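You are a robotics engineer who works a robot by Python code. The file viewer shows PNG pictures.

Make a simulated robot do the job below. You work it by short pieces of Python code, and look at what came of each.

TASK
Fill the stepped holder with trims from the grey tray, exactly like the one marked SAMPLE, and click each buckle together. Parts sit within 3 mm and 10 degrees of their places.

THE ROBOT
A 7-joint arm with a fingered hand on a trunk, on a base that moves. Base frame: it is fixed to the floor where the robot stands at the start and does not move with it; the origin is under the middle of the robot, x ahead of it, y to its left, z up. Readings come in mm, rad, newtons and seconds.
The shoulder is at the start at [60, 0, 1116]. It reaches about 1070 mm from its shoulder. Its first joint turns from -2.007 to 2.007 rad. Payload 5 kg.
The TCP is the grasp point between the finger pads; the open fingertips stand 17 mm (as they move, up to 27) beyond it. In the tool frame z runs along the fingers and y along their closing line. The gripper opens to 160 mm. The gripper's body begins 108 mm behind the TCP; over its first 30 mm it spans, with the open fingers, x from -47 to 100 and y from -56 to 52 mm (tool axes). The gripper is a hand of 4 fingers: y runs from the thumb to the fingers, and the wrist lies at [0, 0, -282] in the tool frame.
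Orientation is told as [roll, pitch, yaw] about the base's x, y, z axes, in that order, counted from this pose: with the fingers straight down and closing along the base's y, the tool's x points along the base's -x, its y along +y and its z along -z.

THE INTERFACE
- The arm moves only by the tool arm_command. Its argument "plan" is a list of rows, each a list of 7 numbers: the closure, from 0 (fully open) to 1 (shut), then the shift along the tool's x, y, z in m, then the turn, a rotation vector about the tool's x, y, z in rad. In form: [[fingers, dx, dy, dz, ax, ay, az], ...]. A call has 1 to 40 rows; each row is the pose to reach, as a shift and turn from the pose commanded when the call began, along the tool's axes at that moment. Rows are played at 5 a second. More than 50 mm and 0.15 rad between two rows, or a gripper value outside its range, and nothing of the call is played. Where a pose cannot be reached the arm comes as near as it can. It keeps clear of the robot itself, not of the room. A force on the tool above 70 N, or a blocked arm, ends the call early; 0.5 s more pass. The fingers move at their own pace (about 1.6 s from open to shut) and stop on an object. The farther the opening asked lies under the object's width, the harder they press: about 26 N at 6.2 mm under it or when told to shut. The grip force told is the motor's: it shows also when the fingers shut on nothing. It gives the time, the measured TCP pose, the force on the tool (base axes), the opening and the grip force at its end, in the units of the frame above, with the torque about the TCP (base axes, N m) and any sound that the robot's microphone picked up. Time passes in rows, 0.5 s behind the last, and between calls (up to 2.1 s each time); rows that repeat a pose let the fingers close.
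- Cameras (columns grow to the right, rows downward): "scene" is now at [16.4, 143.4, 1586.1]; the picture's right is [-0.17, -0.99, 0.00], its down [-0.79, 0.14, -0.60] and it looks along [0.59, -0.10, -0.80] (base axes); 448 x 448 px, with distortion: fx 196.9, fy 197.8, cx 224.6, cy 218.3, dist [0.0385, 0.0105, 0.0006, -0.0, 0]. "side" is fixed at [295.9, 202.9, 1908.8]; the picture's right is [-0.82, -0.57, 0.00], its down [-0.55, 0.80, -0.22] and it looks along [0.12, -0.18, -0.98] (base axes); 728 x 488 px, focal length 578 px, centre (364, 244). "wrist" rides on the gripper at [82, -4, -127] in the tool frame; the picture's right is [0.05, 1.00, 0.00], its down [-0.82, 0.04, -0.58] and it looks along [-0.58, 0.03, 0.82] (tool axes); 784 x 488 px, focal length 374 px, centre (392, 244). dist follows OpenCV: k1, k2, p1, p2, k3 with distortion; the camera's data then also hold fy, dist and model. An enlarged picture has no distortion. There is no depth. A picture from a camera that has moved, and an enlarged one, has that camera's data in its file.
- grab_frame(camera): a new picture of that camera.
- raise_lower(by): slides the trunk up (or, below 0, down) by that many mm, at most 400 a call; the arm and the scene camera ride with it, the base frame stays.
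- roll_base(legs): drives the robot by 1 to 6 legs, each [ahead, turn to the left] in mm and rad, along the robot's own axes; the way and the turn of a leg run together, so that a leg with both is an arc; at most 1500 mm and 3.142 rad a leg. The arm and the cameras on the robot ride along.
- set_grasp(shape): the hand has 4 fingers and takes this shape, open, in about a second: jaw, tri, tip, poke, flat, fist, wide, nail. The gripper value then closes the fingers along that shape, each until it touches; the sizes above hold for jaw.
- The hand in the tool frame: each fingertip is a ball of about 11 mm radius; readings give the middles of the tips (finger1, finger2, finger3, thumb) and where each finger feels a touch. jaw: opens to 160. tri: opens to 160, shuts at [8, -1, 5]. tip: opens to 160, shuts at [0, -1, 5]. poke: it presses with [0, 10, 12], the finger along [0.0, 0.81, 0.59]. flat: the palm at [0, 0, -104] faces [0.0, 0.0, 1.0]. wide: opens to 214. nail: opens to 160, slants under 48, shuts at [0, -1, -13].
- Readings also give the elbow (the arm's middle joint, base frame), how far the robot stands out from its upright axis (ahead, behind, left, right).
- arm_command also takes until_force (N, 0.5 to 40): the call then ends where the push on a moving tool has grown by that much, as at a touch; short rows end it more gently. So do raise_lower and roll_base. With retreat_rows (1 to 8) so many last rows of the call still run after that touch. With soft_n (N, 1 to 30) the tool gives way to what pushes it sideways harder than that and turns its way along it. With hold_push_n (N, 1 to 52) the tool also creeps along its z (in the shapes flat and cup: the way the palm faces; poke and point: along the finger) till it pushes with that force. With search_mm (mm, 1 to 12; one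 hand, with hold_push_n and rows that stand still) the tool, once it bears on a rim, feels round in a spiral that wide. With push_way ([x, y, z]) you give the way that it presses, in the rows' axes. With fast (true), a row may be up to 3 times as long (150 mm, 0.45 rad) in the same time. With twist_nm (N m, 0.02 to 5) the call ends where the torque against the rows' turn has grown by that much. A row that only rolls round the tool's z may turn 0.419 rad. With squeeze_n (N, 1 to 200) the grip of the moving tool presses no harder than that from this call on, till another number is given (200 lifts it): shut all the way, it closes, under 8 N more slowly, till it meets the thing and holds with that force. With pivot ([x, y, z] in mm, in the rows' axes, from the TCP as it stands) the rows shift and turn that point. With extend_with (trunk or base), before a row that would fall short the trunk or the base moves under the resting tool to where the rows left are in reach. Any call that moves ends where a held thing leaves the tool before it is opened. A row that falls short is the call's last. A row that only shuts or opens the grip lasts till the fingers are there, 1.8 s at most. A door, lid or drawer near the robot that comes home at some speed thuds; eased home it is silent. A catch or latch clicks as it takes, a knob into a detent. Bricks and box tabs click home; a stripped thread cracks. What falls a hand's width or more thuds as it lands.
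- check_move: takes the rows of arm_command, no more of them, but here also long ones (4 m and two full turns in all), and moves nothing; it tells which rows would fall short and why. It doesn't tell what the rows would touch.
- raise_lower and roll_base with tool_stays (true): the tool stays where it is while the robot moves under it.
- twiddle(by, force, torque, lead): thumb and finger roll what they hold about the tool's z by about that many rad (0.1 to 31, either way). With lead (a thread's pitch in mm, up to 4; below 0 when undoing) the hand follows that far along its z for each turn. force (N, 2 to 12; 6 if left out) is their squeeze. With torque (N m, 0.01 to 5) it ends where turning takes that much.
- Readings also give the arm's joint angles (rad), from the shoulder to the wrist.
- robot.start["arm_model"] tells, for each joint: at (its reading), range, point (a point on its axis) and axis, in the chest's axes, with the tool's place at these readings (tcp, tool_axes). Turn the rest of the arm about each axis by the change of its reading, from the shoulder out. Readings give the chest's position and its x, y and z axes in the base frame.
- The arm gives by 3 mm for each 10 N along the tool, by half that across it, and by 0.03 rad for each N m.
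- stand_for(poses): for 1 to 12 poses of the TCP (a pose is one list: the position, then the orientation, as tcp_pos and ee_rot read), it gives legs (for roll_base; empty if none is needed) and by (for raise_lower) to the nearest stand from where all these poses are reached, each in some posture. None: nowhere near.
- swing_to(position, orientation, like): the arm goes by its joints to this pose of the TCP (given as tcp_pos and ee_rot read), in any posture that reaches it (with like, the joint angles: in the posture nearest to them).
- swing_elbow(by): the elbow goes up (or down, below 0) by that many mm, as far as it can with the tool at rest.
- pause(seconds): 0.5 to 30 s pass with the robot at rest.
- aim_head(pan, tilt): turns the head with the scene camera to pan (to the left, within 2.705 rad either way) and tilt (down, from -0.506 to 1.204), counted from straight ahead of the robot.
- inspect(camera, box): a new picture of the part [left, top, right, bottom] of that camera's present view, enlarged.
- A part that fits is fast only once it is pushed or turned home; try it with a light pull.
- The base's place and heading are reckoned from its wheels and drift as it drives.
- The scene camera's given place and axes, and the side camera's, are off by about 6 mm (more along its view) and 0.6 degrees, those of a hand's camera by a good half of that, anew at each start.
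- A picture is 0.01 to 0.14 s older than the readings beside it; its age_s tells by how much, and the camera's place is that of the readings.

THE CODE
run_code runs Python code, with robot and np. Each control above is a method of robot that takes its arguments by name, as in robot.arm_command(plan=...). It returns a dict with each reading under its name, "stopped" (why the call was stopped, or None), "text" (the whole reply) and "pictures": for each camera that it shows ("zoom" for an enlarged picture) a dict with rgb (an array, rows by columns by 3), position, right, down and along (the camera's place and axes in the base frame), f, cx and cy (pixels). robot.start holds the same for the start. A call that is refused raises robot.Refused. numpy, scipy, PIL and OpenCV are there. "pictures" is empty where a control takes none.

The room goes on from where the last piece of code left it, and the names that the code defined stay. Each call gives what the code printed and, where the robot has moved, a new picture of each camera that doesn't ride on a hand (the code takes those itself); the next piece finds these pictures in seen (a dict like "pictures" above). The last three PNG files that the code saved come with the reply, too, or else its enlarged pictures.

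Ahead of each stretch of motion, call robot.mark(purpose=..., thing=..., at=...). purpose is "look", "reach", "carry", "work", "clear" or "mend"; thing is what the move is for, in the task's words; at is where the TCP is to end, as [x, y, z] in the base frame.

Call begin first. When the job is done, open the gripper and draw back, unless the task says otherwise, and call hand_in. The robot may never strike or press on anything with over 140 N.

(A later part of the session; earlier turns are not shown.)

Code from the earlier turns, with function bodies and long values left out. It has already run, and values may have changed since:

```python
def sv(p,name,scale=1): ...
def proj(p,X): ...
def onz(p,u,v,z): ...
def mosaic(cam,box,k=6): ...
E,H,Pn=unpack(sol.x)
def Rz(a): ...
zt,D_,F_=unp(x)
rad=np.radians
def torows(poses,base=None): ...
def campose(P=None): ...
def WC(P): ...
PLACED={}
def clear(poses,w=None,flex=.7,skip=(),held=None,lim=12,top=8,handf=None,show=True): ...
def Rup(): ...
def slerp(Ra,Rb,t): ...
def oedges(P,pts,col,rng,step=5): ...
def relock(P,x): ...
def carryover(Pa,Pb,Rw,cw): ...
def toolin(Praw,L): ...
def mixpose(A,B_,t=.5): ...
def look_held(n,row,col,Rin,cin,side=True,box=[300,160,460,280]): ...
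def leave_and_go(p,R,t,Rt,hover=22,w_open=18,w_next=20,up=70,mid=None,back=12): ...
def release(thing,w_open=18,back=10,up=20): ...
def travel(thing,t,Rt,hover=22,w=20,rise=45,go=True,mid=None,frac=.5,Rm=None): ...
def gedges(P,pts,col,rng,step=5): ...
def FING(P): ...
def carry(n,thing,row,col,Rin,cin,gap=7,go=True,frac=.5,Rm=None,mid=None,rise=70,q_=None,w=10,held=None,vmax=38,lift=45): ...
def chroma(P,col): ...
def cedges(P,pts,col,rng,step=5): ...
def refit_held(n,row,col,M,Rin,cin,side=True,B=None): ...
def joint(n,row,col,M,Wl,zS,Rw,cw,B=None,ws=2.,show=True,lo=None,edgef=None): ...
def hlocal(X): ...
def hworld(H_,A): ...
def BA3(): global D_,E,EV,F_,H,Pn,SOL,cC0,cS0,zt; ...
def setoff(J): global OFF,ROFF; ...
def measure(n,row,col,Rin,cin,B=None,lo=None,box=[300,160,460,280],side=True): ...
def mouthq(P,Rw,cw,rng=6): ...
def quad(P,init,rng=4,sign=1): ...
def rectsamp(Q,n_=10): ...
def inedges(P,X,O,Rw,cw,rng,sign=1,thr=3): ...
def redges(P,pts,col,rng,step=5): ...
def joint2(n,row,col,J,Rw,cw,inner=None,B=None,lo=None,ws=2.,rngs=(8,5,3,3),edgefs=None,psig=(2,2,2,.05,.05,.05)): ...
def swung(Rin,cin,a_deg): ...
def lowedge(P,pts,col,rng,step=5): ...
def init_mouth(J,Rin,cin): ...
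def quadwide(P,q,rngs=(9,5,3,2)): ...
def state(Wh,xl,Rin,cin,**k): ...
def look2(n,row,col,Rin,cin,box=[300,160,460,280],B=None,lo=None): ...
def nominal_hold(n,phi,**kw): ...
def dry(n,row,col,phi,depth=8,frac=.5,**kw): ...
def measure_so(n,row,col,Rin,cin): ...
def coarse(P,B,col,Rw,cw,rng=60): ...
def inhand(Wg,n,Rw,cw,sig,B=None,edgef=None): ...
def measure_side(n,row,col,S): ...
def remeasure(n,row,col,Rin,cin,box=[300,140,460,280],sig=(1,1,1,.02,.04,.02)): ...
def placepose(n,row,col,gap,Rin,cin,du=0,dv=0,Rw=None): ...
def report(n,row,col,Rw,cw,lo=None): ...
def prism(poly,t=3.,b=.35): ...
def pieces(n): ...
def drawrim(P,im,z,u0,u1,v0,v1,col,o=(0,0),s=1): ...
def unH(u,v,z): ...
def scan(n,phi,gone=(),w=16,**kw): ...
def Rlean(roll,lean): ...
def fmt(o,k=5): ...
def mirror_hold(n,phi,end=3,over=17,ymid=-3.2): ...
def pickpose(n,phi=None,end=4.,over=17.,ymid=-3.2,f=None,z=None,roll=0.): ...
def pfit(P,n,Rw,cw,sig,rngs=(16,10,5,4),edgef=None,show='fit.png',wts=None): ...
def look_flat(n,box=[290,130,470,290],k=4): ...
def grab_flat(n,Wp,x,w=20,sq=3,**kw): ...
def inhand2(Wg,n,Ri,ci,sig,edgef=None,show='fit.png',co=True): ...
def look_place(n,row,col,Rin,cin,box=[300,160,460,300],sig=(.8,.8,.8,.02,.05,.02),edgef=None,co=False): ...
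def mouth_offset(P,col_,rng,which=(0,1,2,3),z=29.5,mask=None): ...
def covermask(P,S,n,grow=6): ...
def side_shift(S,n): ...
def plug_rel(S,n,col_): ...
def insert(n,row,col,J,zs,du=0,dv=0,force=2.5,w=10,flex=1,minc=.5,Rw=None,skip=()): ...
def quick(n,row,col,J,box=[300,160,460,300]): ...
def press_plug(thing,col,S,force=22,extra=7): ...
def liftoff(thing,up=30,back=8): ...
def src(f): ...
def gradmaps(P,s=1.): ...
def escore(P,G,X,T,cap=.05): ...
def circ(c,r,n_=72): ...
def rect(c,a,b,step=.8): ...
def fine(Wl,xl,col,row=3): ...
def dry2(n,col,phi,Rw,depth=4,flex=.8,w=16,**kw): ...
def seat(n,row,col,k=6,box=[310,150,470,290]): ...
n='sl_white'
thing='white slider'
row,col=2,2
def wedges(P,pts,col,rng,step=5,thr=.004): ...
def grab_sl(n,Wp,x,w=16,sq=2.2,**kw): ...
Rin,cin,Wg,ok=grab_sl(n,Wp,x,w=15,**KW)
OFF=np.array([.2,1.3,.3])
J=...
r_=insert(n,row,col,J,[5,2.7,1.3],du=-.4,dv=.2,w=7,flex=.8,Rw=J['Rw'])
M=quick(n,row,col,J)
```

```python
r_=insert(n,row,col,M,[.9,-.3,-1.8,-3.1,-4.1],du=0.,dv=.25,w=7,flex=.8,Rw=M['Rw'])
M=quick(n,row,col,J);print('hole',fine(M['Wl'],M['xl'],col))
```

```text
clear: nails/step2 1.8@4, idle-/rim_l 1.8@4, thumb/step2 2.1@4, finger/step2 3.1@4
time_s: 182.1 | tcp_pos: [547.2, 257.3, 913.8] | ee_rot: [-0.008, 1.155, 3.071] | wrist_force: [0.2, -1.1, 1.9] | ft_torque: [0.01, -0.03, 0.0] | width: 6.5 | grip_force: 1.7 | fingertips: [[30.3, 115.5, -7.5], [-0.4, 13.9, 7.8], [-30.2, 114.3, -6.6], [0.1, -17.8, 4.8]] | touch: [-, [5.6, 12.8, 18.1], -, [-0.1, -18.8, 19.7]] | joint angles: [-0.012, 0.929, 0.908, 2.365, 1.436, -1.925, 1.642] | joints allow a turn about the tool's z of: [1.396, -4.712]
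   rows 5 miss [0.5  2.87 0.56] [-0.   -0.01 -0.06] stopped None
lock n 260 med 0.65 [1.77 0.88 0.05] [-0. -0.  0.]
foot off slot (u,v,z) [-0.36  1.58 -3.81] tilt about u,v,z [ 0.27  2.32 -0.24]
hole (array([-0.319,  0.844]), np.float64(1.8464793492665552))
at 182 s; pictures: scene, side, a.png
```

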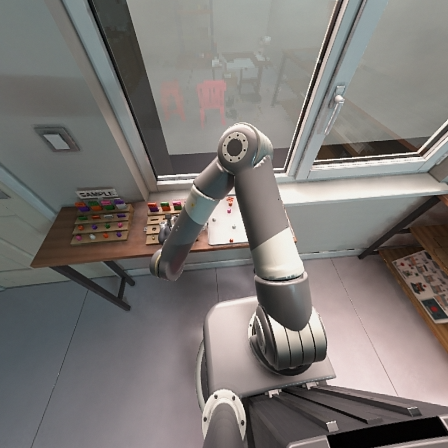

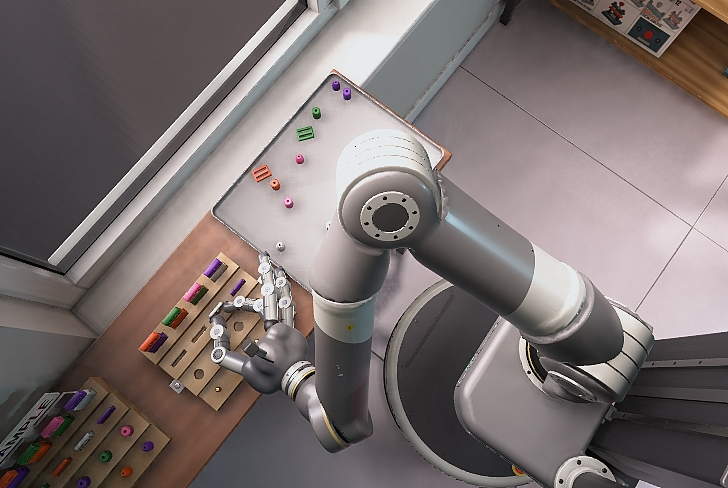

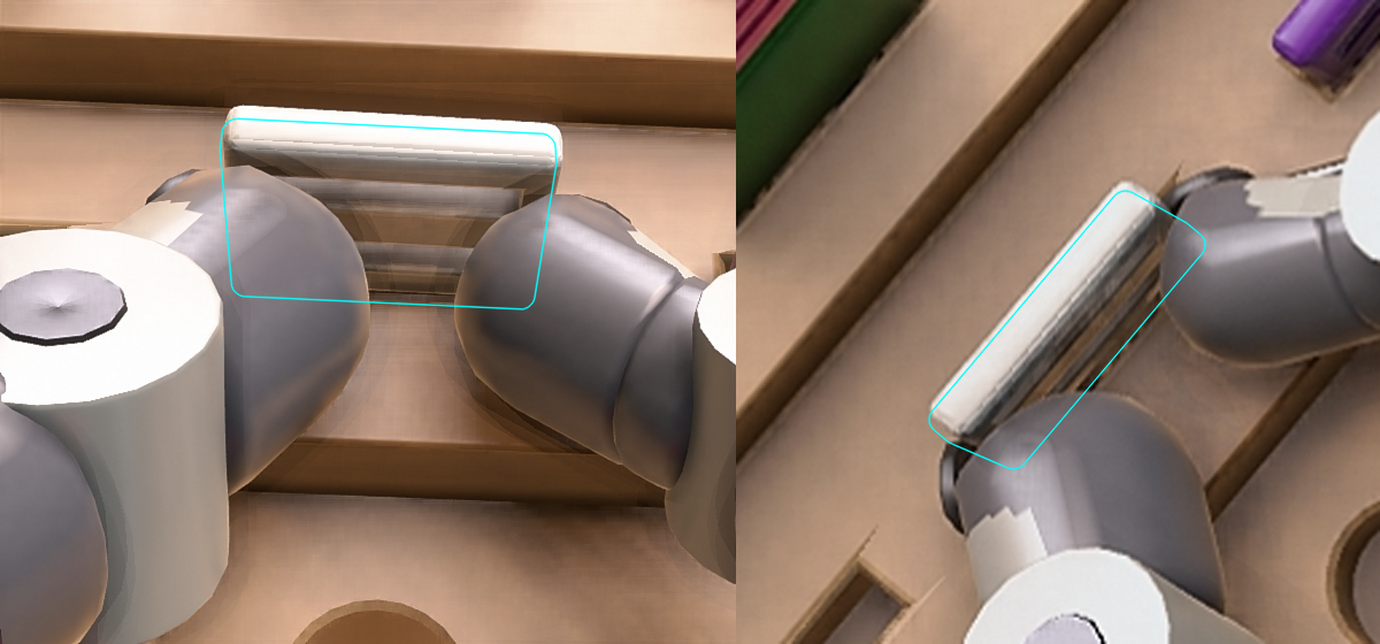

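```python
Rin2=J['Rin'];cin2=J['cin']+J['Rin'][:,0]*2.4+np.array([0,.5,0])
K=look_place(n,row,col,Rin2,cin2,sig=(1.5,.8,.8,.02,.03,.04));print('hole',fine(K['Wl'],K['xl'],col));print(robot.pause.__doc__)
```

```text
lock n 268 med 0.79 [ 1.85  0.87 -0.02] [-0. -0.  0.]
pfit n [125] med 0.19 shift [-2.19 -0.1  -0.75] [-0.01  3.73 -0.63]
foot off slot (u,v,z) [-0.41  1.03 -3.5 ] tilt about u,v,z [ 0.91  6.06 -0.25]
hole (array([-0.32,  0.76]), np.float64(1.8533537240763995))
None
at 182 s; pictures: lock.png, fit.png, side.png
```

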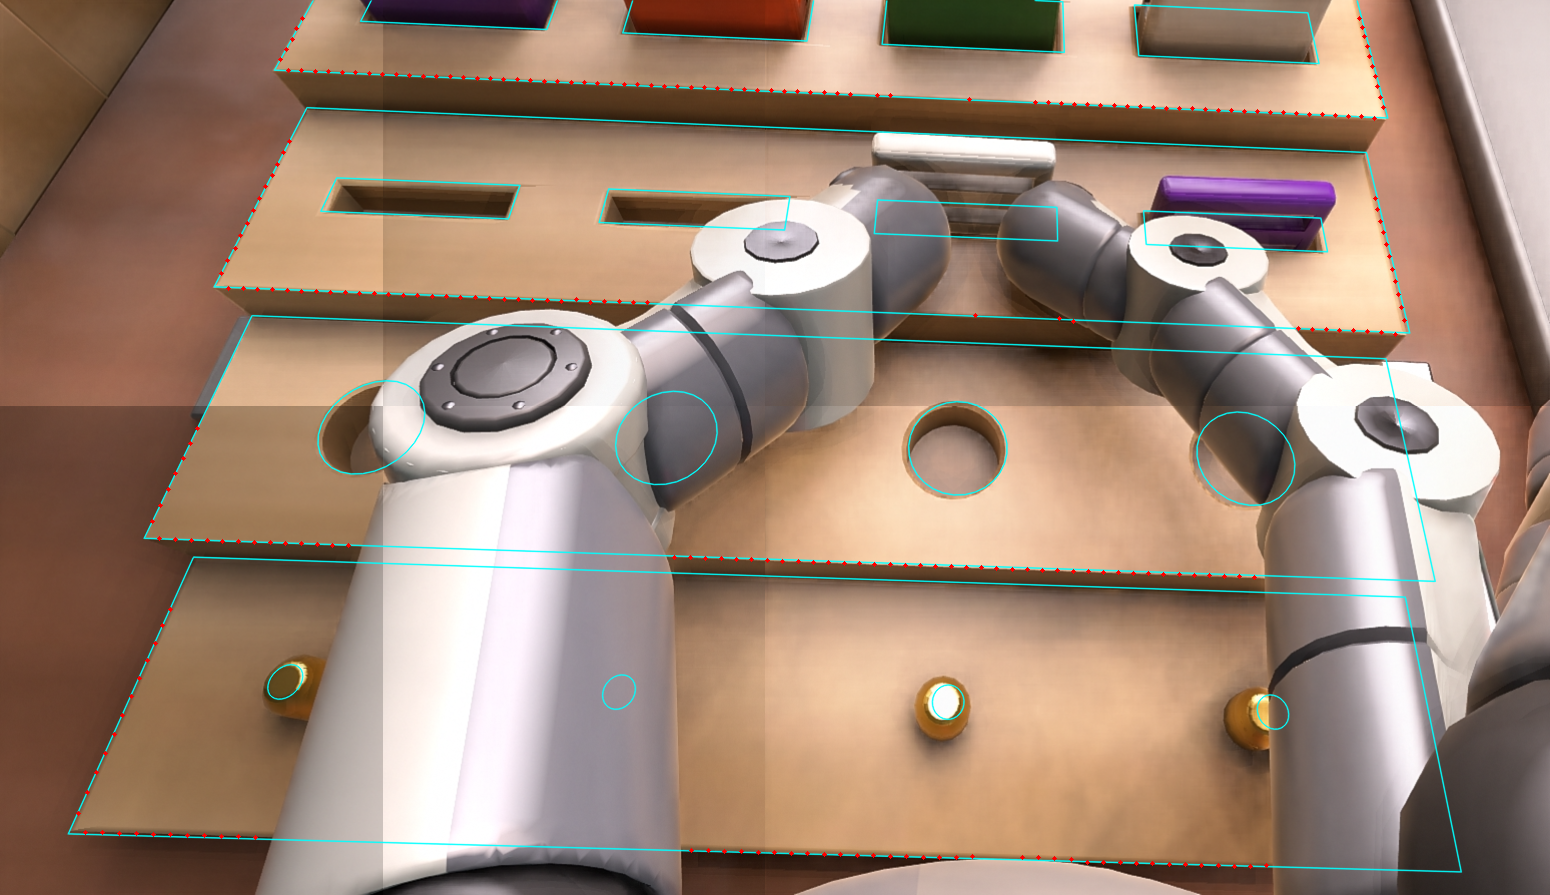

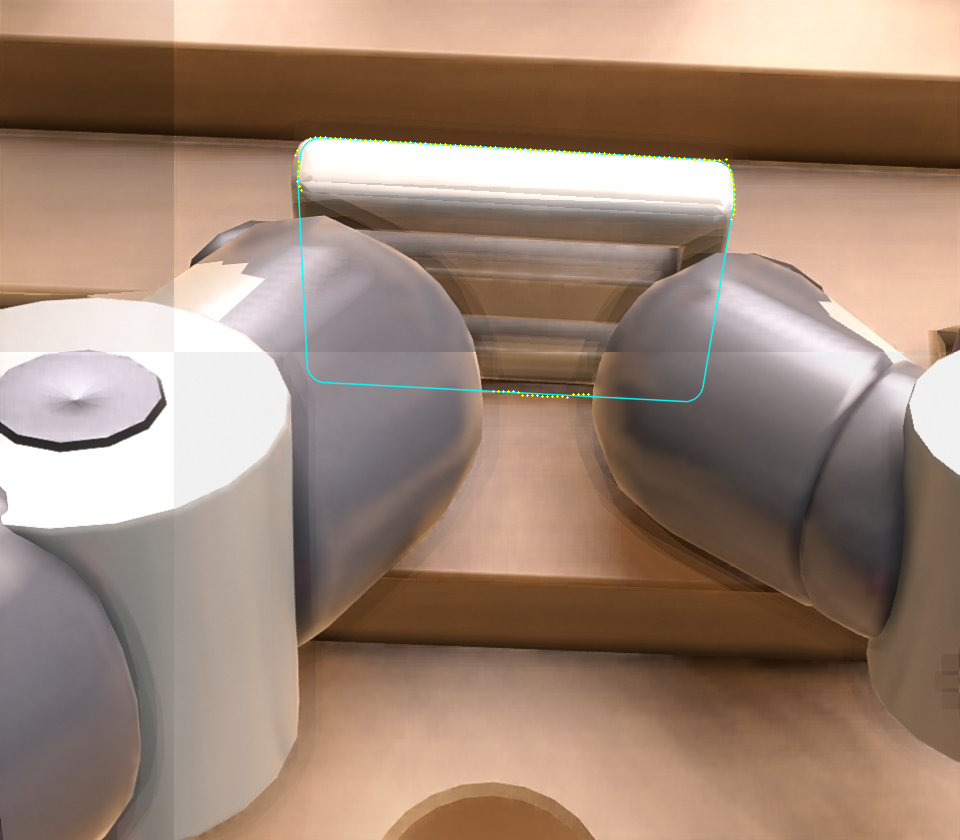

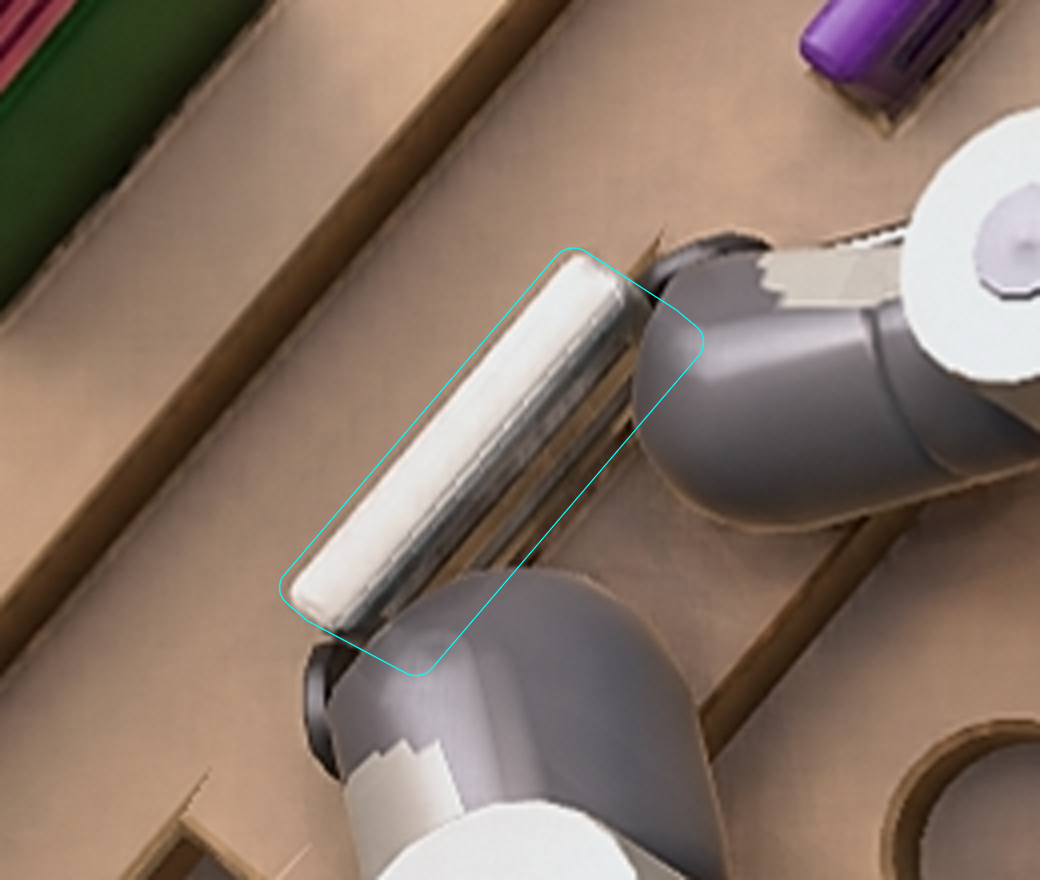

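```python
robot.mark(purpose='mend',thing=thing,at=list(map(float,M['pL']+OFF-[0,.6,.7])))
r_=insert(n,row,col,M,[-3.7,-4.4],du=-.3,dv=.95,w=7,flex=.8,Rw=M['Rw'])
M=quick(n,row,col,J);print('hole',fine(M['Wl'],M['xl'],col))
Wh=mosaic('wrist',[320,170,450,260],k=6);sv(Wh['rgb'],'b.png',1.5)
```

```text
clear: nails/step2 1.5@1, idle-/rim_l 1.6@1, thumb/step2 1.8@1, finger/step2 2.8@1
time_s: 182.6 | tcp_pos: [547.4, 257.1, 913.1] | ee_rot: [-0.006, 1.155, 3.073] | wrist_force: [0.4, 0.0, -1.0] | ft_torque: [0.01, 0.02, 0.0] | width: 6.5 | grip_force: 1.9 | fingertips: [[30.3, 115.5, -7.5], [-0.4, 13.9, 7.8], [-30.2, 114.3, -6.6], [0.1, -17.8, 4.8]] | touch: [-, [5.9, 12.4, 17.6], -, [-0.3, -20.1, 18.7]] | joint angles: [-0.012, 0.93, 0.906, 2.367, 1.435, -1.925, 1.644] | joints allow a turn about the tool's z of: [1.396, -4.712]
   rows 2 miss [0.95 1.92 0.15] [-0.01 -0.02  0.01] stopped None
lock n 271 med 0.68 [ 3.46  0.2  -0.06] [-0. -0. -0.]
foot off slot (u,v,z) [-0.66  0.19 -5.14] tilt about u,v,z [ 0.49  2.45 -0.16]
hole (array([-0.289,  0.23 ]), np.float64(1.8651362515572485))
at 183 s; pictures: scene, side, a.png, b.png
```

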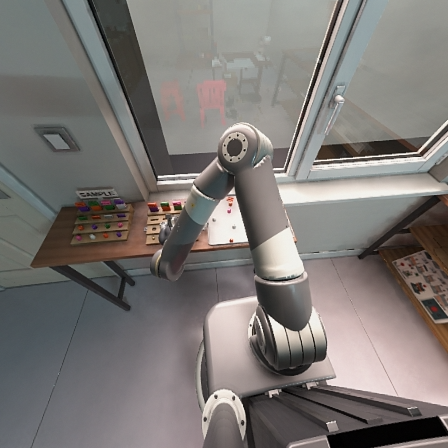

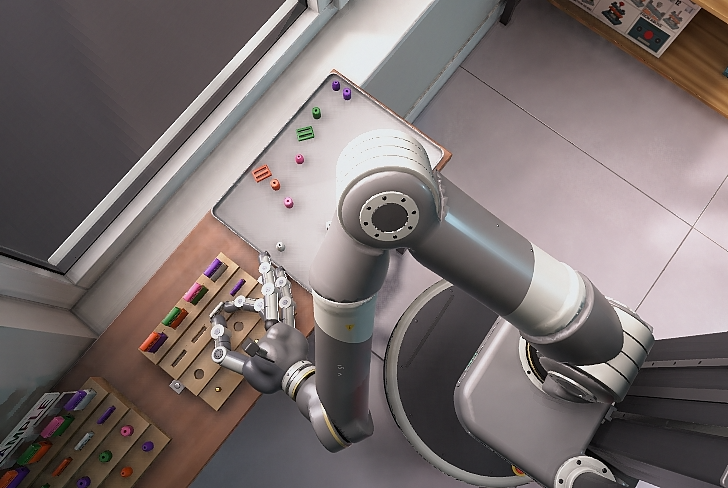

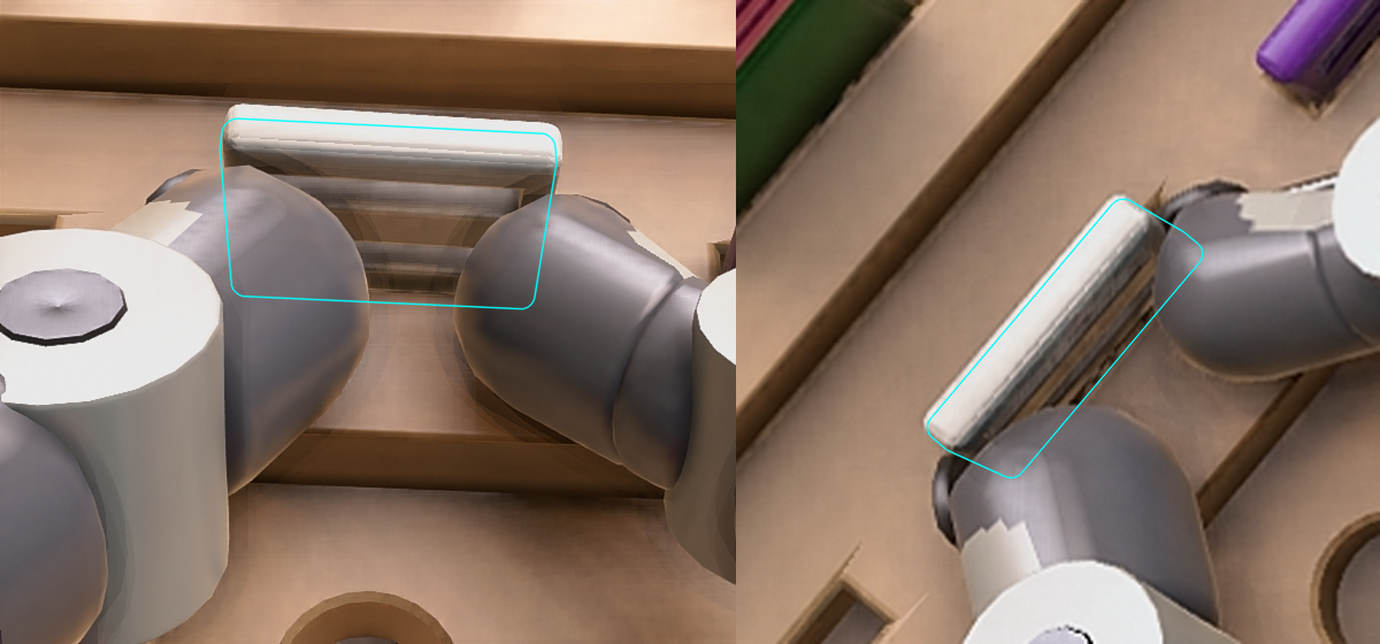

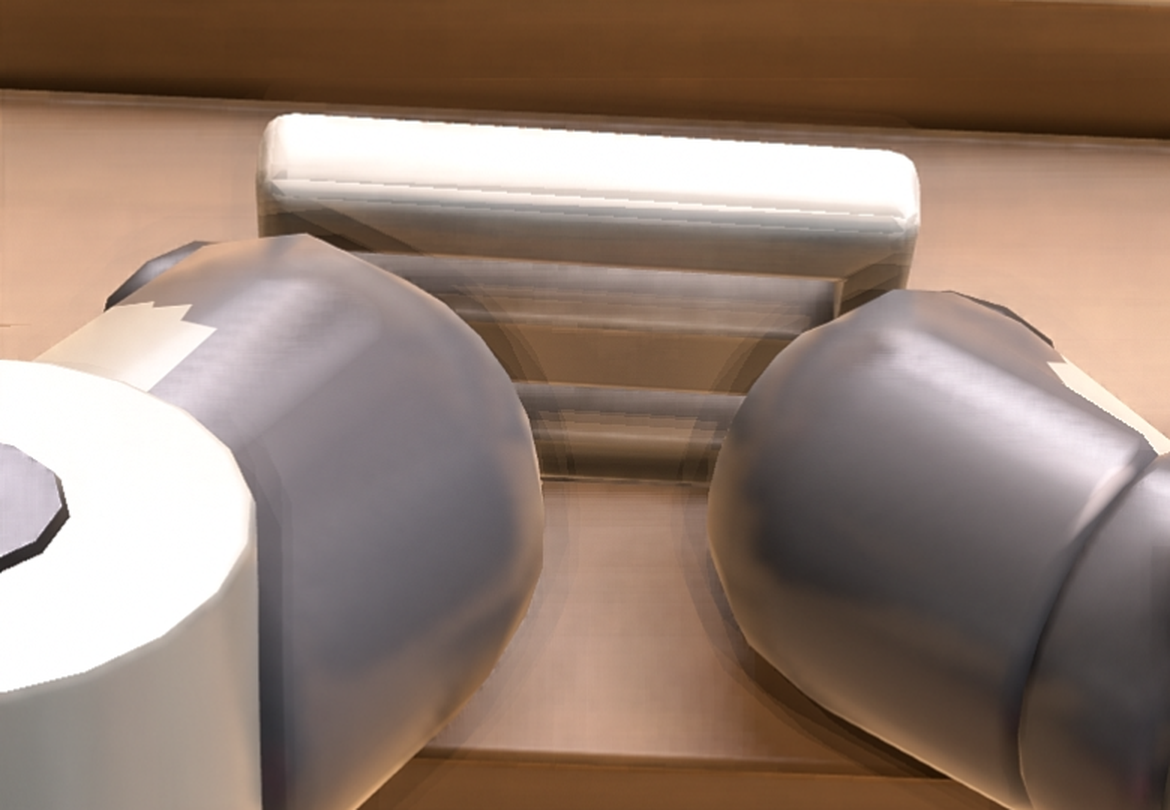

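```python
PLACED[n]=(2,2)
r_=release(thing,w_open=17,back=8,up=22);print(r_.get('heard'))
Wh=seat(n,row,col)
```

```text
rows 4 miss [0.57 0.41 1.33] [-0.24 -0.12 -0.01] stopped None
None
lock n 272 med 0.64 [ 1.48  0.55 -0.08] [-0. -0. -0.]
pfit n [59] med 0.24 shift [-0.11  1.03 -0.  ] [-0.01  0.01  0.21]
foot off slot (u,v,z) [ 0.    0.98 -9.11] tilt about u,v,z [-0.21  0.01 -0.01]
at 185 s; pictures: scene, side, fit.png
```

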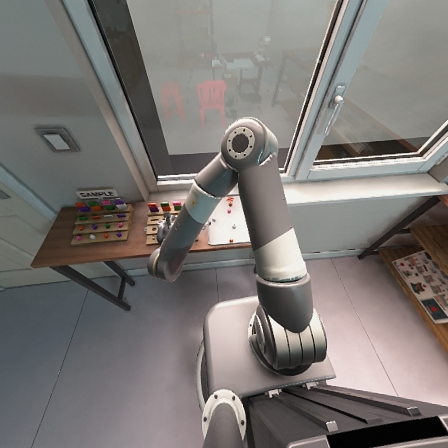

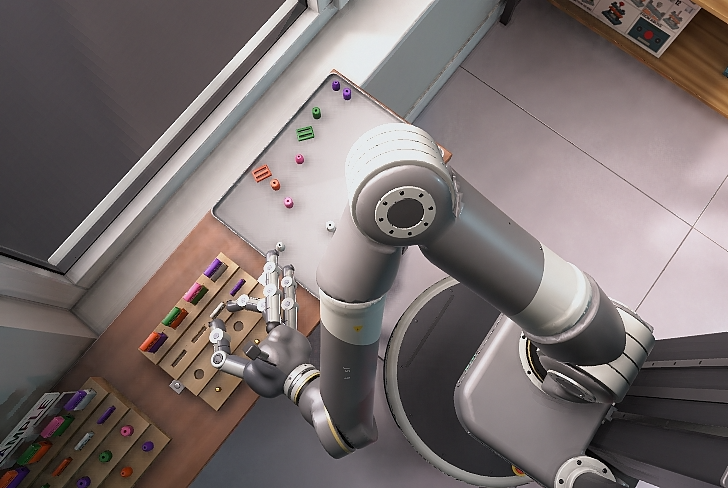

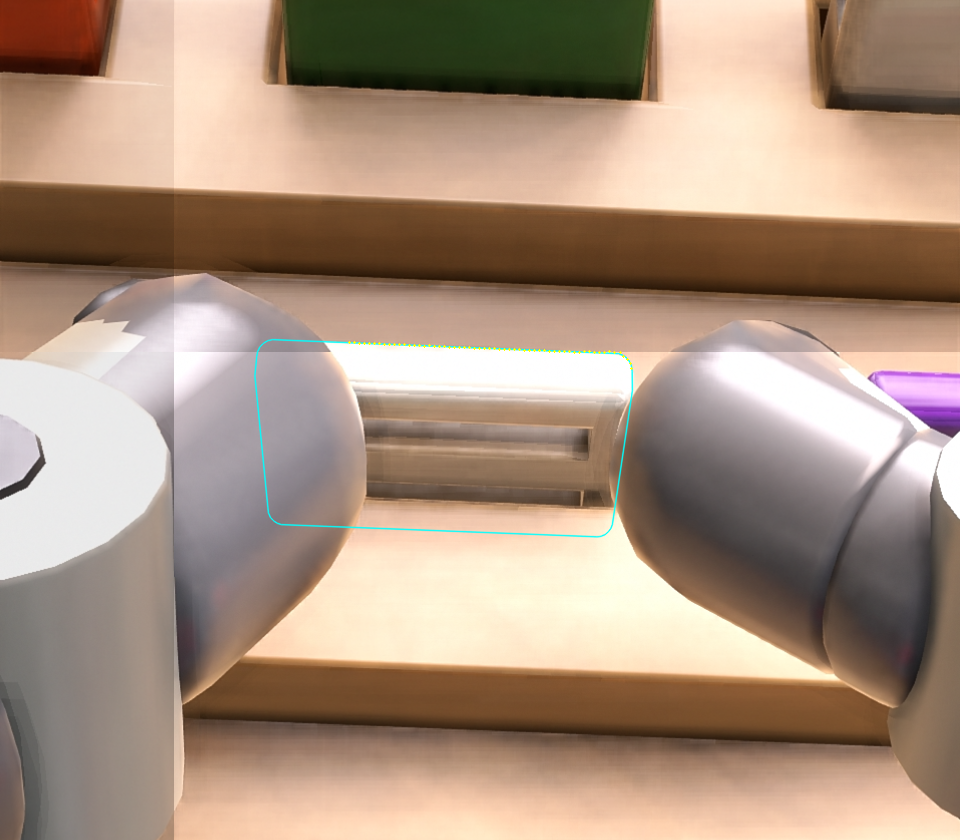

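```python
for nn,cc in(('sl_orange',1),('sl_green',0)):
  for ph,ro in[(22,2),(24,2),(24,3),(26,3),(26,4)]:
    t,Rt,Ri,ci=nominal_hold(nn,rad(ph),over=17,end=2.8,roll=ro)
    a=[clear([(t,Rt,1)],w=16,flex=fl,skip=(nn,),show=False) for fl in(0,.45,.8)];a=[[b for b in o if b[0][0][:4]=='idle'][0] for o in a]
    out=[]
    for rl in[(2,4),(3,4),(3,6),(2,8),(4,6)]:
        q,Q=placepose(nn,2,cc,-3.8,Ri,ci,Rw=Rlean(*rl));o=clear([(q,Q,1)],w=7,flex=.8,skip=(nn,),show=False);out.append('%s:%.1f/%.1f'%(rl,[b for b in o if b[0][0][:4]=='idle'][0][1][0],[b for b in o if b[0][0][:4]!='idle'][0][1][0]))
    print(nn,ph,ro,['%s %.1f'%(b[0][1],b[1][0]) for b in a],out)
```

```text
sl_orange 22 2 ['rim_l 8.9', 'rim_l 2.8', 'rim_l -1.1'] ['(2, 4):-2.3/3.1', '(3, 4):-0.2/2.8', '(3, 6):1.2/3.0', '(2, 8):0.6/3.4', '(4, 6):3.2/2.7']
sl_orange 24 2 ['rim_l 7.9', 'rim_l 1.7', 'rim_l -2.1'] ['(2, 4):-1.6/2.6', '(3, 4):0.4/2.4', '(3, 6):1.9/2.5', '(2, 8):1.3/2.9', '(4, 6):3.9/2.3']
sl_orange 24 3 ['rim_l 9.7', 'rim_l 3.7', 'rim_l -0.1'] ['(2, 4):-1.5/2.6', '(3, 4):0.5/2.3', '(3, 6):2.0/2.5', '(2, 8):1.5/2.9', '(4, 6):4.1/2.2']
sl_orange 26 3 ['rim_l 8.6', 'rim_l 2.7', 'rim_l -1.1'] ['(2, 4):-0.8/2.2', '(3, 4):1.2/1.9', '(3, 6):2.8/2.1', '(2, 8):2.3/2.5', '(4, 6):4.8/1.8']
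sl_orange 26 4 ['rim_l 10.5', 'rim_l 4.7', 'rim_l 1.0'] ['(2, 4):-0.7/2.1', '(3, 4):1.3/1.9', '(3, 6):2.9/2.1', '(2, 8):2.5/2.5', '(4, 6):4.9/1.8']
sl_green 22 2 ['rim_b 6.7', 'rim_b 2.3', 'rim_b -1.1'] ['(2, 4):-2.3/3.1', '(3, 4):-0.2/2.8', '(3, 6):1.2/3.0', '(2, 8):0.6/3.4', '(4, 6):3.2/2.7']
sl_green 24 2 ['rim_b 5.5', 'rim_b 1.2', 'rim_b -2.1'] ['(2, 4):-1.6/2.6', '(3, 4):0.4/2.4', '(3, 6):1.9/2.5', '(2, 8):1.3/2.9', '(4, 6):3.9/2.3']
sl_green 24 3 ['rim_b 7.7', 'rim_b 3.4', 'rim_b -0.1'] ['(2, 4):-1.5/2.6', '(3, 4):0.5/2.3', '(3, 6):2.0/2.5', '(2, 8):1.5/2.9', '(4, 6):4.1/2.2']
sl_green 26 3 ['rim_b 6.6', 'rim_b 2.3', 'rim_b -1.1'] ['(2, 4):-0.8/2.2', '(3, 4):1.2/1.9', '(3, 6):2.8/2.1', '(2, 8):2.3/2.5', '(4, 6):4.8/1.8']
sl_green 26 4 ['rim_b 8.8', 'rim_b 4.4', 'rim_b 1.0'] ['(2, 4):-0.7/2.1', '(3, 4):1.3/1.9', '(3, 6):2.9/2.1', '(2, 8):2.5/2.5', '(4, 6):4.9/1.8']
at 185 s; pictures: none, as the robot has not moved
```

```python
n='sl_orange';thing='orange slider';row,col=2,1;KW=dict(phi=rad(24),over=16.9,end=2.8,roll=2.3)
t,Rt=pickpose(n,**KW)
r_=travel(thing,t,Rt,w=17,hover=21,mid=[560,130,1000])
if r_: Wp,x=look_flat(n,k=6)
```

```text
clear: > 12
   25 every row is in reach
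time_s: 190.5 | tcp_pos: [660.0, 12.7, 908.4] | ee_rot: [0.045, -0.417, -0.488] | wrist_force: [0.0, 0.0, -1.0] | ft_torque: [0.01, -0.02, 0.01] | width: 17.7 | grip_force: 0.0 | fingertips: [[29.9, 124.0, -13.6], [0.0, 18.7, 6.1], [-30.2, 124.4, -15.1], [-0.5, -20.9, 3.7]] | joint angles: [-0.305, 0.492, -0.23, 1.962, -0.367, 0.391, -0.833] | joints allow a turn about the tool's z of: [5.236, -2.618]
   rows 25 miss [ 0.36 -0.67  0.84] [ 0.09  0.05 -0.25] stopped None
pfit n [97] med 0.12 shift [-0.24 -0.28 -0.41] [0.   0.   0.12]
  from map [-2.47  2.05] 0.12 z -0.41
at 191 s; pictures: scene, side, a.png
```

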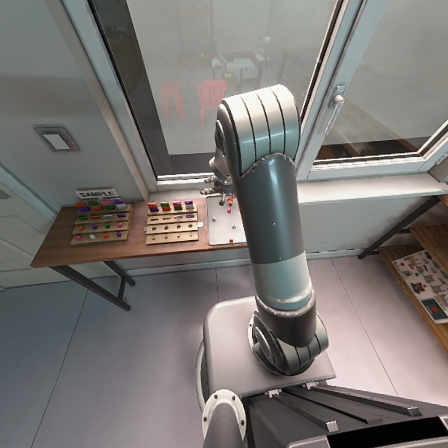

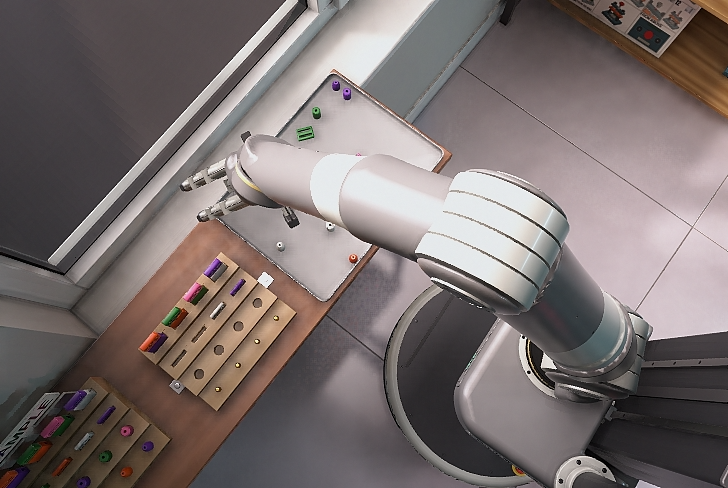

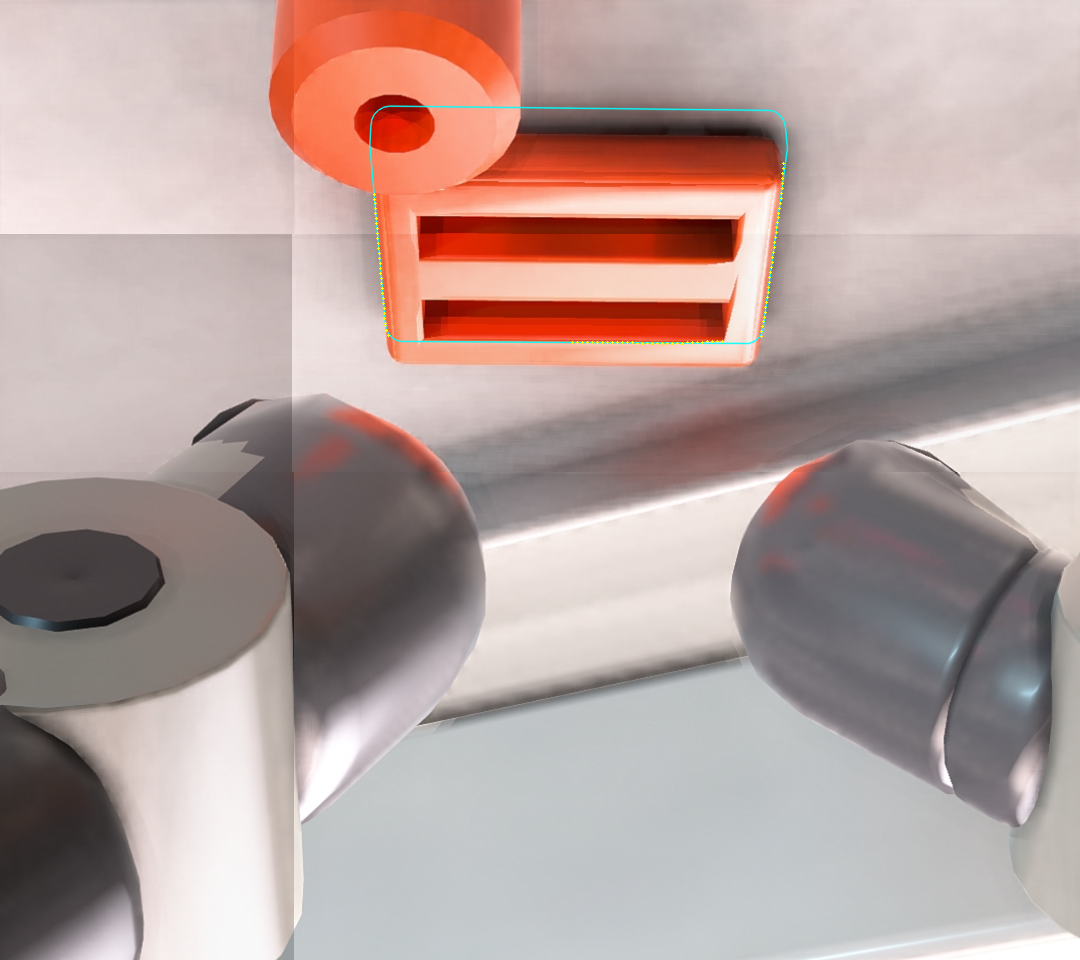

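```python
P=WC(Wp);Rw,cw=Rz(x[2]),np.r_[x[:2],x[3]+2.5];uu,vv=proj(P,cw)[0];cw=onz(P,uu-1,vv+24,zt+2.5)
def ef(P,pts,c,rng):
    e,N=cedges(P,pts,c,rng);ok=~((e[:,0]<530)&(e[:,1]<205));return e[ok],N[ok]
Rw,cw=pfit(P,n,Rw,cw,(3,3,1.5,.001,.001,.1),edgef=ef,show='a.png',rngs=(8,6,4,3))
x=np.r_[cw[:2],np.arctan2(Rw[1,0],Rw[0,0]),cw[2]-2.5];print(x,x[:3]-F_[n])
b=onz(P,395,123,x[3]+24);print('barrel top',b,Pn['bar_orange'])
t,Rt=pickpose(n,f=x[:3],z=x[3],**KW);_b=Pn['bar_orange'].copy();Pn['bar_orange']=b
clear([(t+[0,0,z],Rt,1) for z in(0,5,10,15)],w=17,flex=.3,skip=(n,),top=10);Pn['bar_orange']=_b
t,Rt,Ri,ci=nominal_hold(n,**KW);q,Q=placepose(n,row,col,-4,Ri,ci,Rw=Rlean(3,7));p,R=campose()
ps=[(t,Rt,.9),(t+[0,0,45],Rt,.9),(np.array([550,170,1000.]),slerp(Rt,Q,.5),.9),(q+[0,0,34],Q,.9),(q,Q,.9)]
print(robot.check_move(plan=torows(ps,(p,R)))['text'])
```

```text
pfit n [199] med 0.24 shift [-0.9  -0.03 -0.77] [-0.01  1.14 -0.14]
[667.191   7.654   2.676 863.778] [ 0.465  0.573 -0.   ]
barrel top [629.211  13.036 887.778] [628.869  12.147 887.921]
  clear: nails/trayfloor 0.2@0, idle+/rim_l 3.7@0, thumb/trayfloor 3.9@0, nails/table 4.1@0, finger/trayfloor 5.8@0, thumb/bar_orange 6.5@0, thumb/table 7.8@0, idle+/rim_b 9.0@0, nails/rim_b 9.3@0, finger/table 9.7@0
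every row is in reach
fingertips at the last pose, as now bent (base frame): [[543.0, 186.0, 956.0], [555.0, 288.0, 914.0], [511.0, 185.0, 905.0], [557.0, 328.0, 912.0]]
at 191 s; pictures: scene, side, a.png
```

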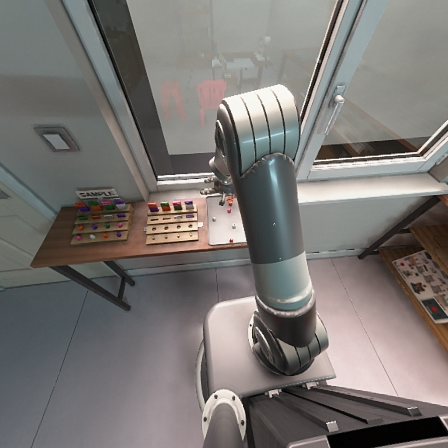

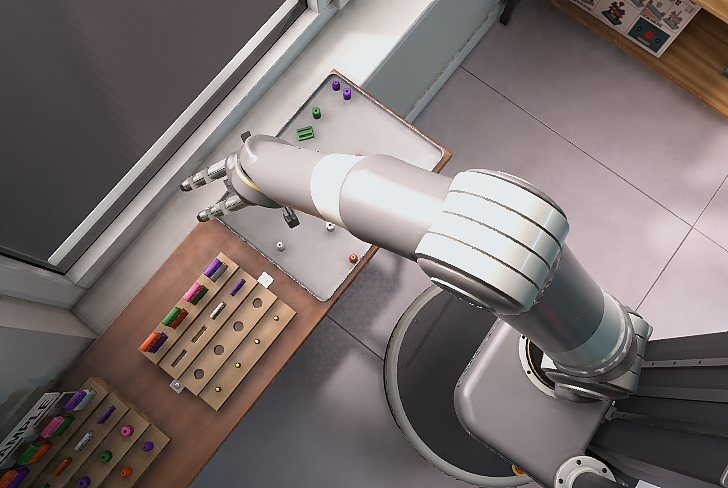

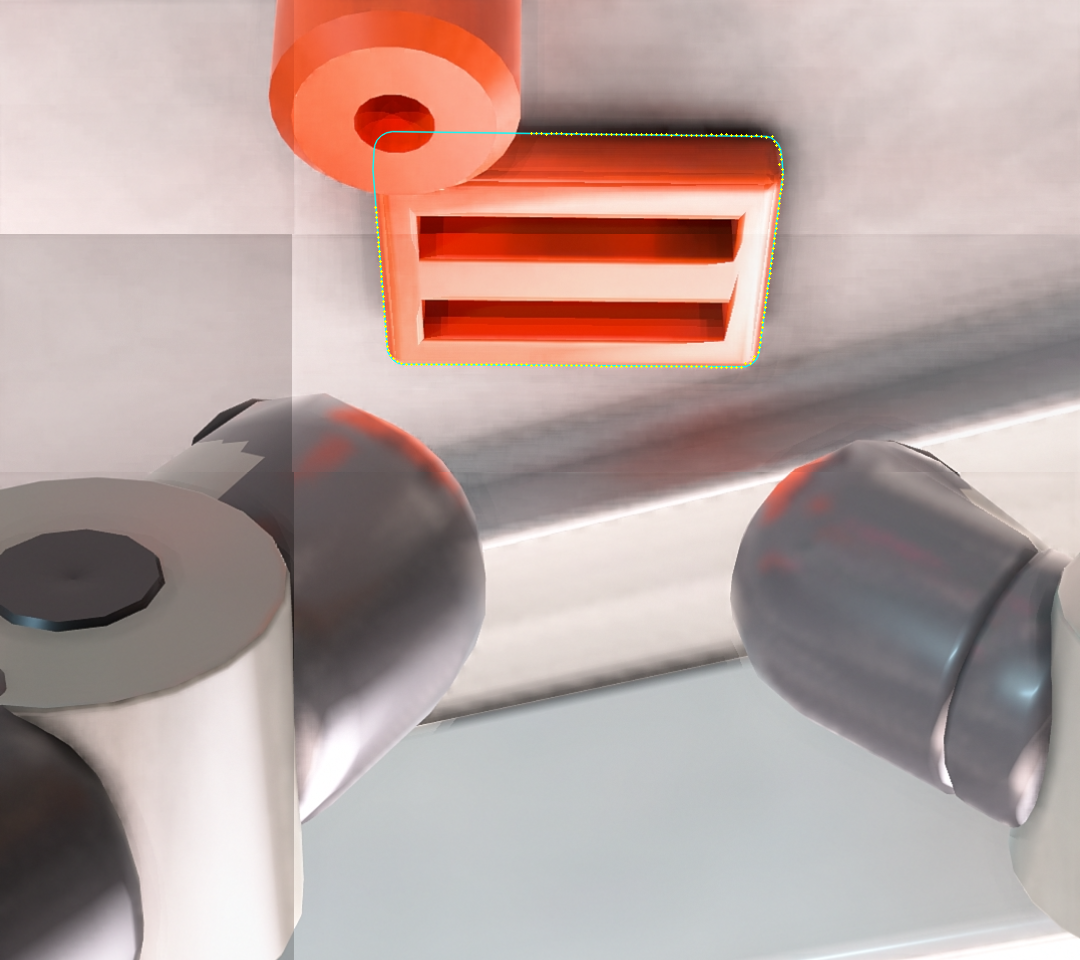

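```python
x[3]=864.0
Rin,cin,Wg,ok=grab_sl(n,Wp,x,w=16,**KW)
if ok:
    RW=Rlean(3,7);q_=placepose(n,row,col,7,Rin,cin,Rw=RW)
    r_=carry(n,thing,row,col,Rin,cin,q_=q_,mid=[545,170,1000])
    if r_: J=look_place(n,row,col,Rin,cin,sig=(.8,.8,.8,.04,.05,.03));print('hole',fine(J['Wl'],J['xl'],col))
```

```text
time_s: 192.7 | tcp_pos: [661.1, 14.1, 885.4] | ee_rot: [0.047, -0.42, -0.48] | wrist_force: [-0.2, 0.4, 2.1] | mean force: [-0.26, -0.22, 2.4] | ft_torque: [-0.05, 0.02, -0.01] | width: 9.1 | grip_force: 2.7 | fingertips: [[29.9, 124.0, -13.6], [0.2, 17.3, 6.5], [-30.0, 124.1, -13.6], [0.1, -14.6, 4.3]] | touch: [-, [3.6, 16.1, 18.7], -, [4.5, -14.4, 15.9]] | joint angles: [-0.307, 0.534, -0.234, 1.969, -0.36, 0.335, -0.808] | joints allow a turn about the tool's z of: [5.236, -2.793]
   rows 7 miss [ 0.99  0.16 -0.61] [ 0.1  -0.15  0.27] stopped None
  held
  clear: > 12
   27 every row is in reach
time_s: 198.9 | tcp_pos: [553.8, 313.2, 926.2] | ee_rot: [0.123, 1.031, -3.134] | wrist_force: [0.1, 0.1, 0.2] | ft_torque: [-0.01, 0.04, 0.0] | width: 8.6 | grip_force: 1.5 | fingertips: [[29.9, 114.4, -6.5], [-0.3, 17.1, 7.2], [-29.9, 115.3, -6.2], [-0.4, -16.2, 4.2]] | touch: [-, [4.0, 15.1, 19.4], -, [4.3, -16.8, 19.3]] | joint angles: [-1.656, 0.785, -0.82, 2.178, 1.611, -0.485, 1.311] | joints allow a turn about the tool's z of: [1.745, -4.189]
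   rows 27 miss [ 0.8  -0.66 -1.08] [-0.35 -0.1   0.22] stopped None
lock n 214 med 0.24 [ 2.03 -0.    0.09] [-0.  0.  0.]
pfit n [80] med 0.28 shift [ 0.3   1.01 -0.39] [-1.13  1.46  0.39]
foot off slot (u,v,z) [-0.37 -0.09  5.89] tilt about u,v,z [-3.81  8.29 -1.12]
hole (array([-0.307,  0.35 ]), np.float64(1.901046343461472))
at 199 s; pictures: scene, side, lock.png, fit.png, side.png
```

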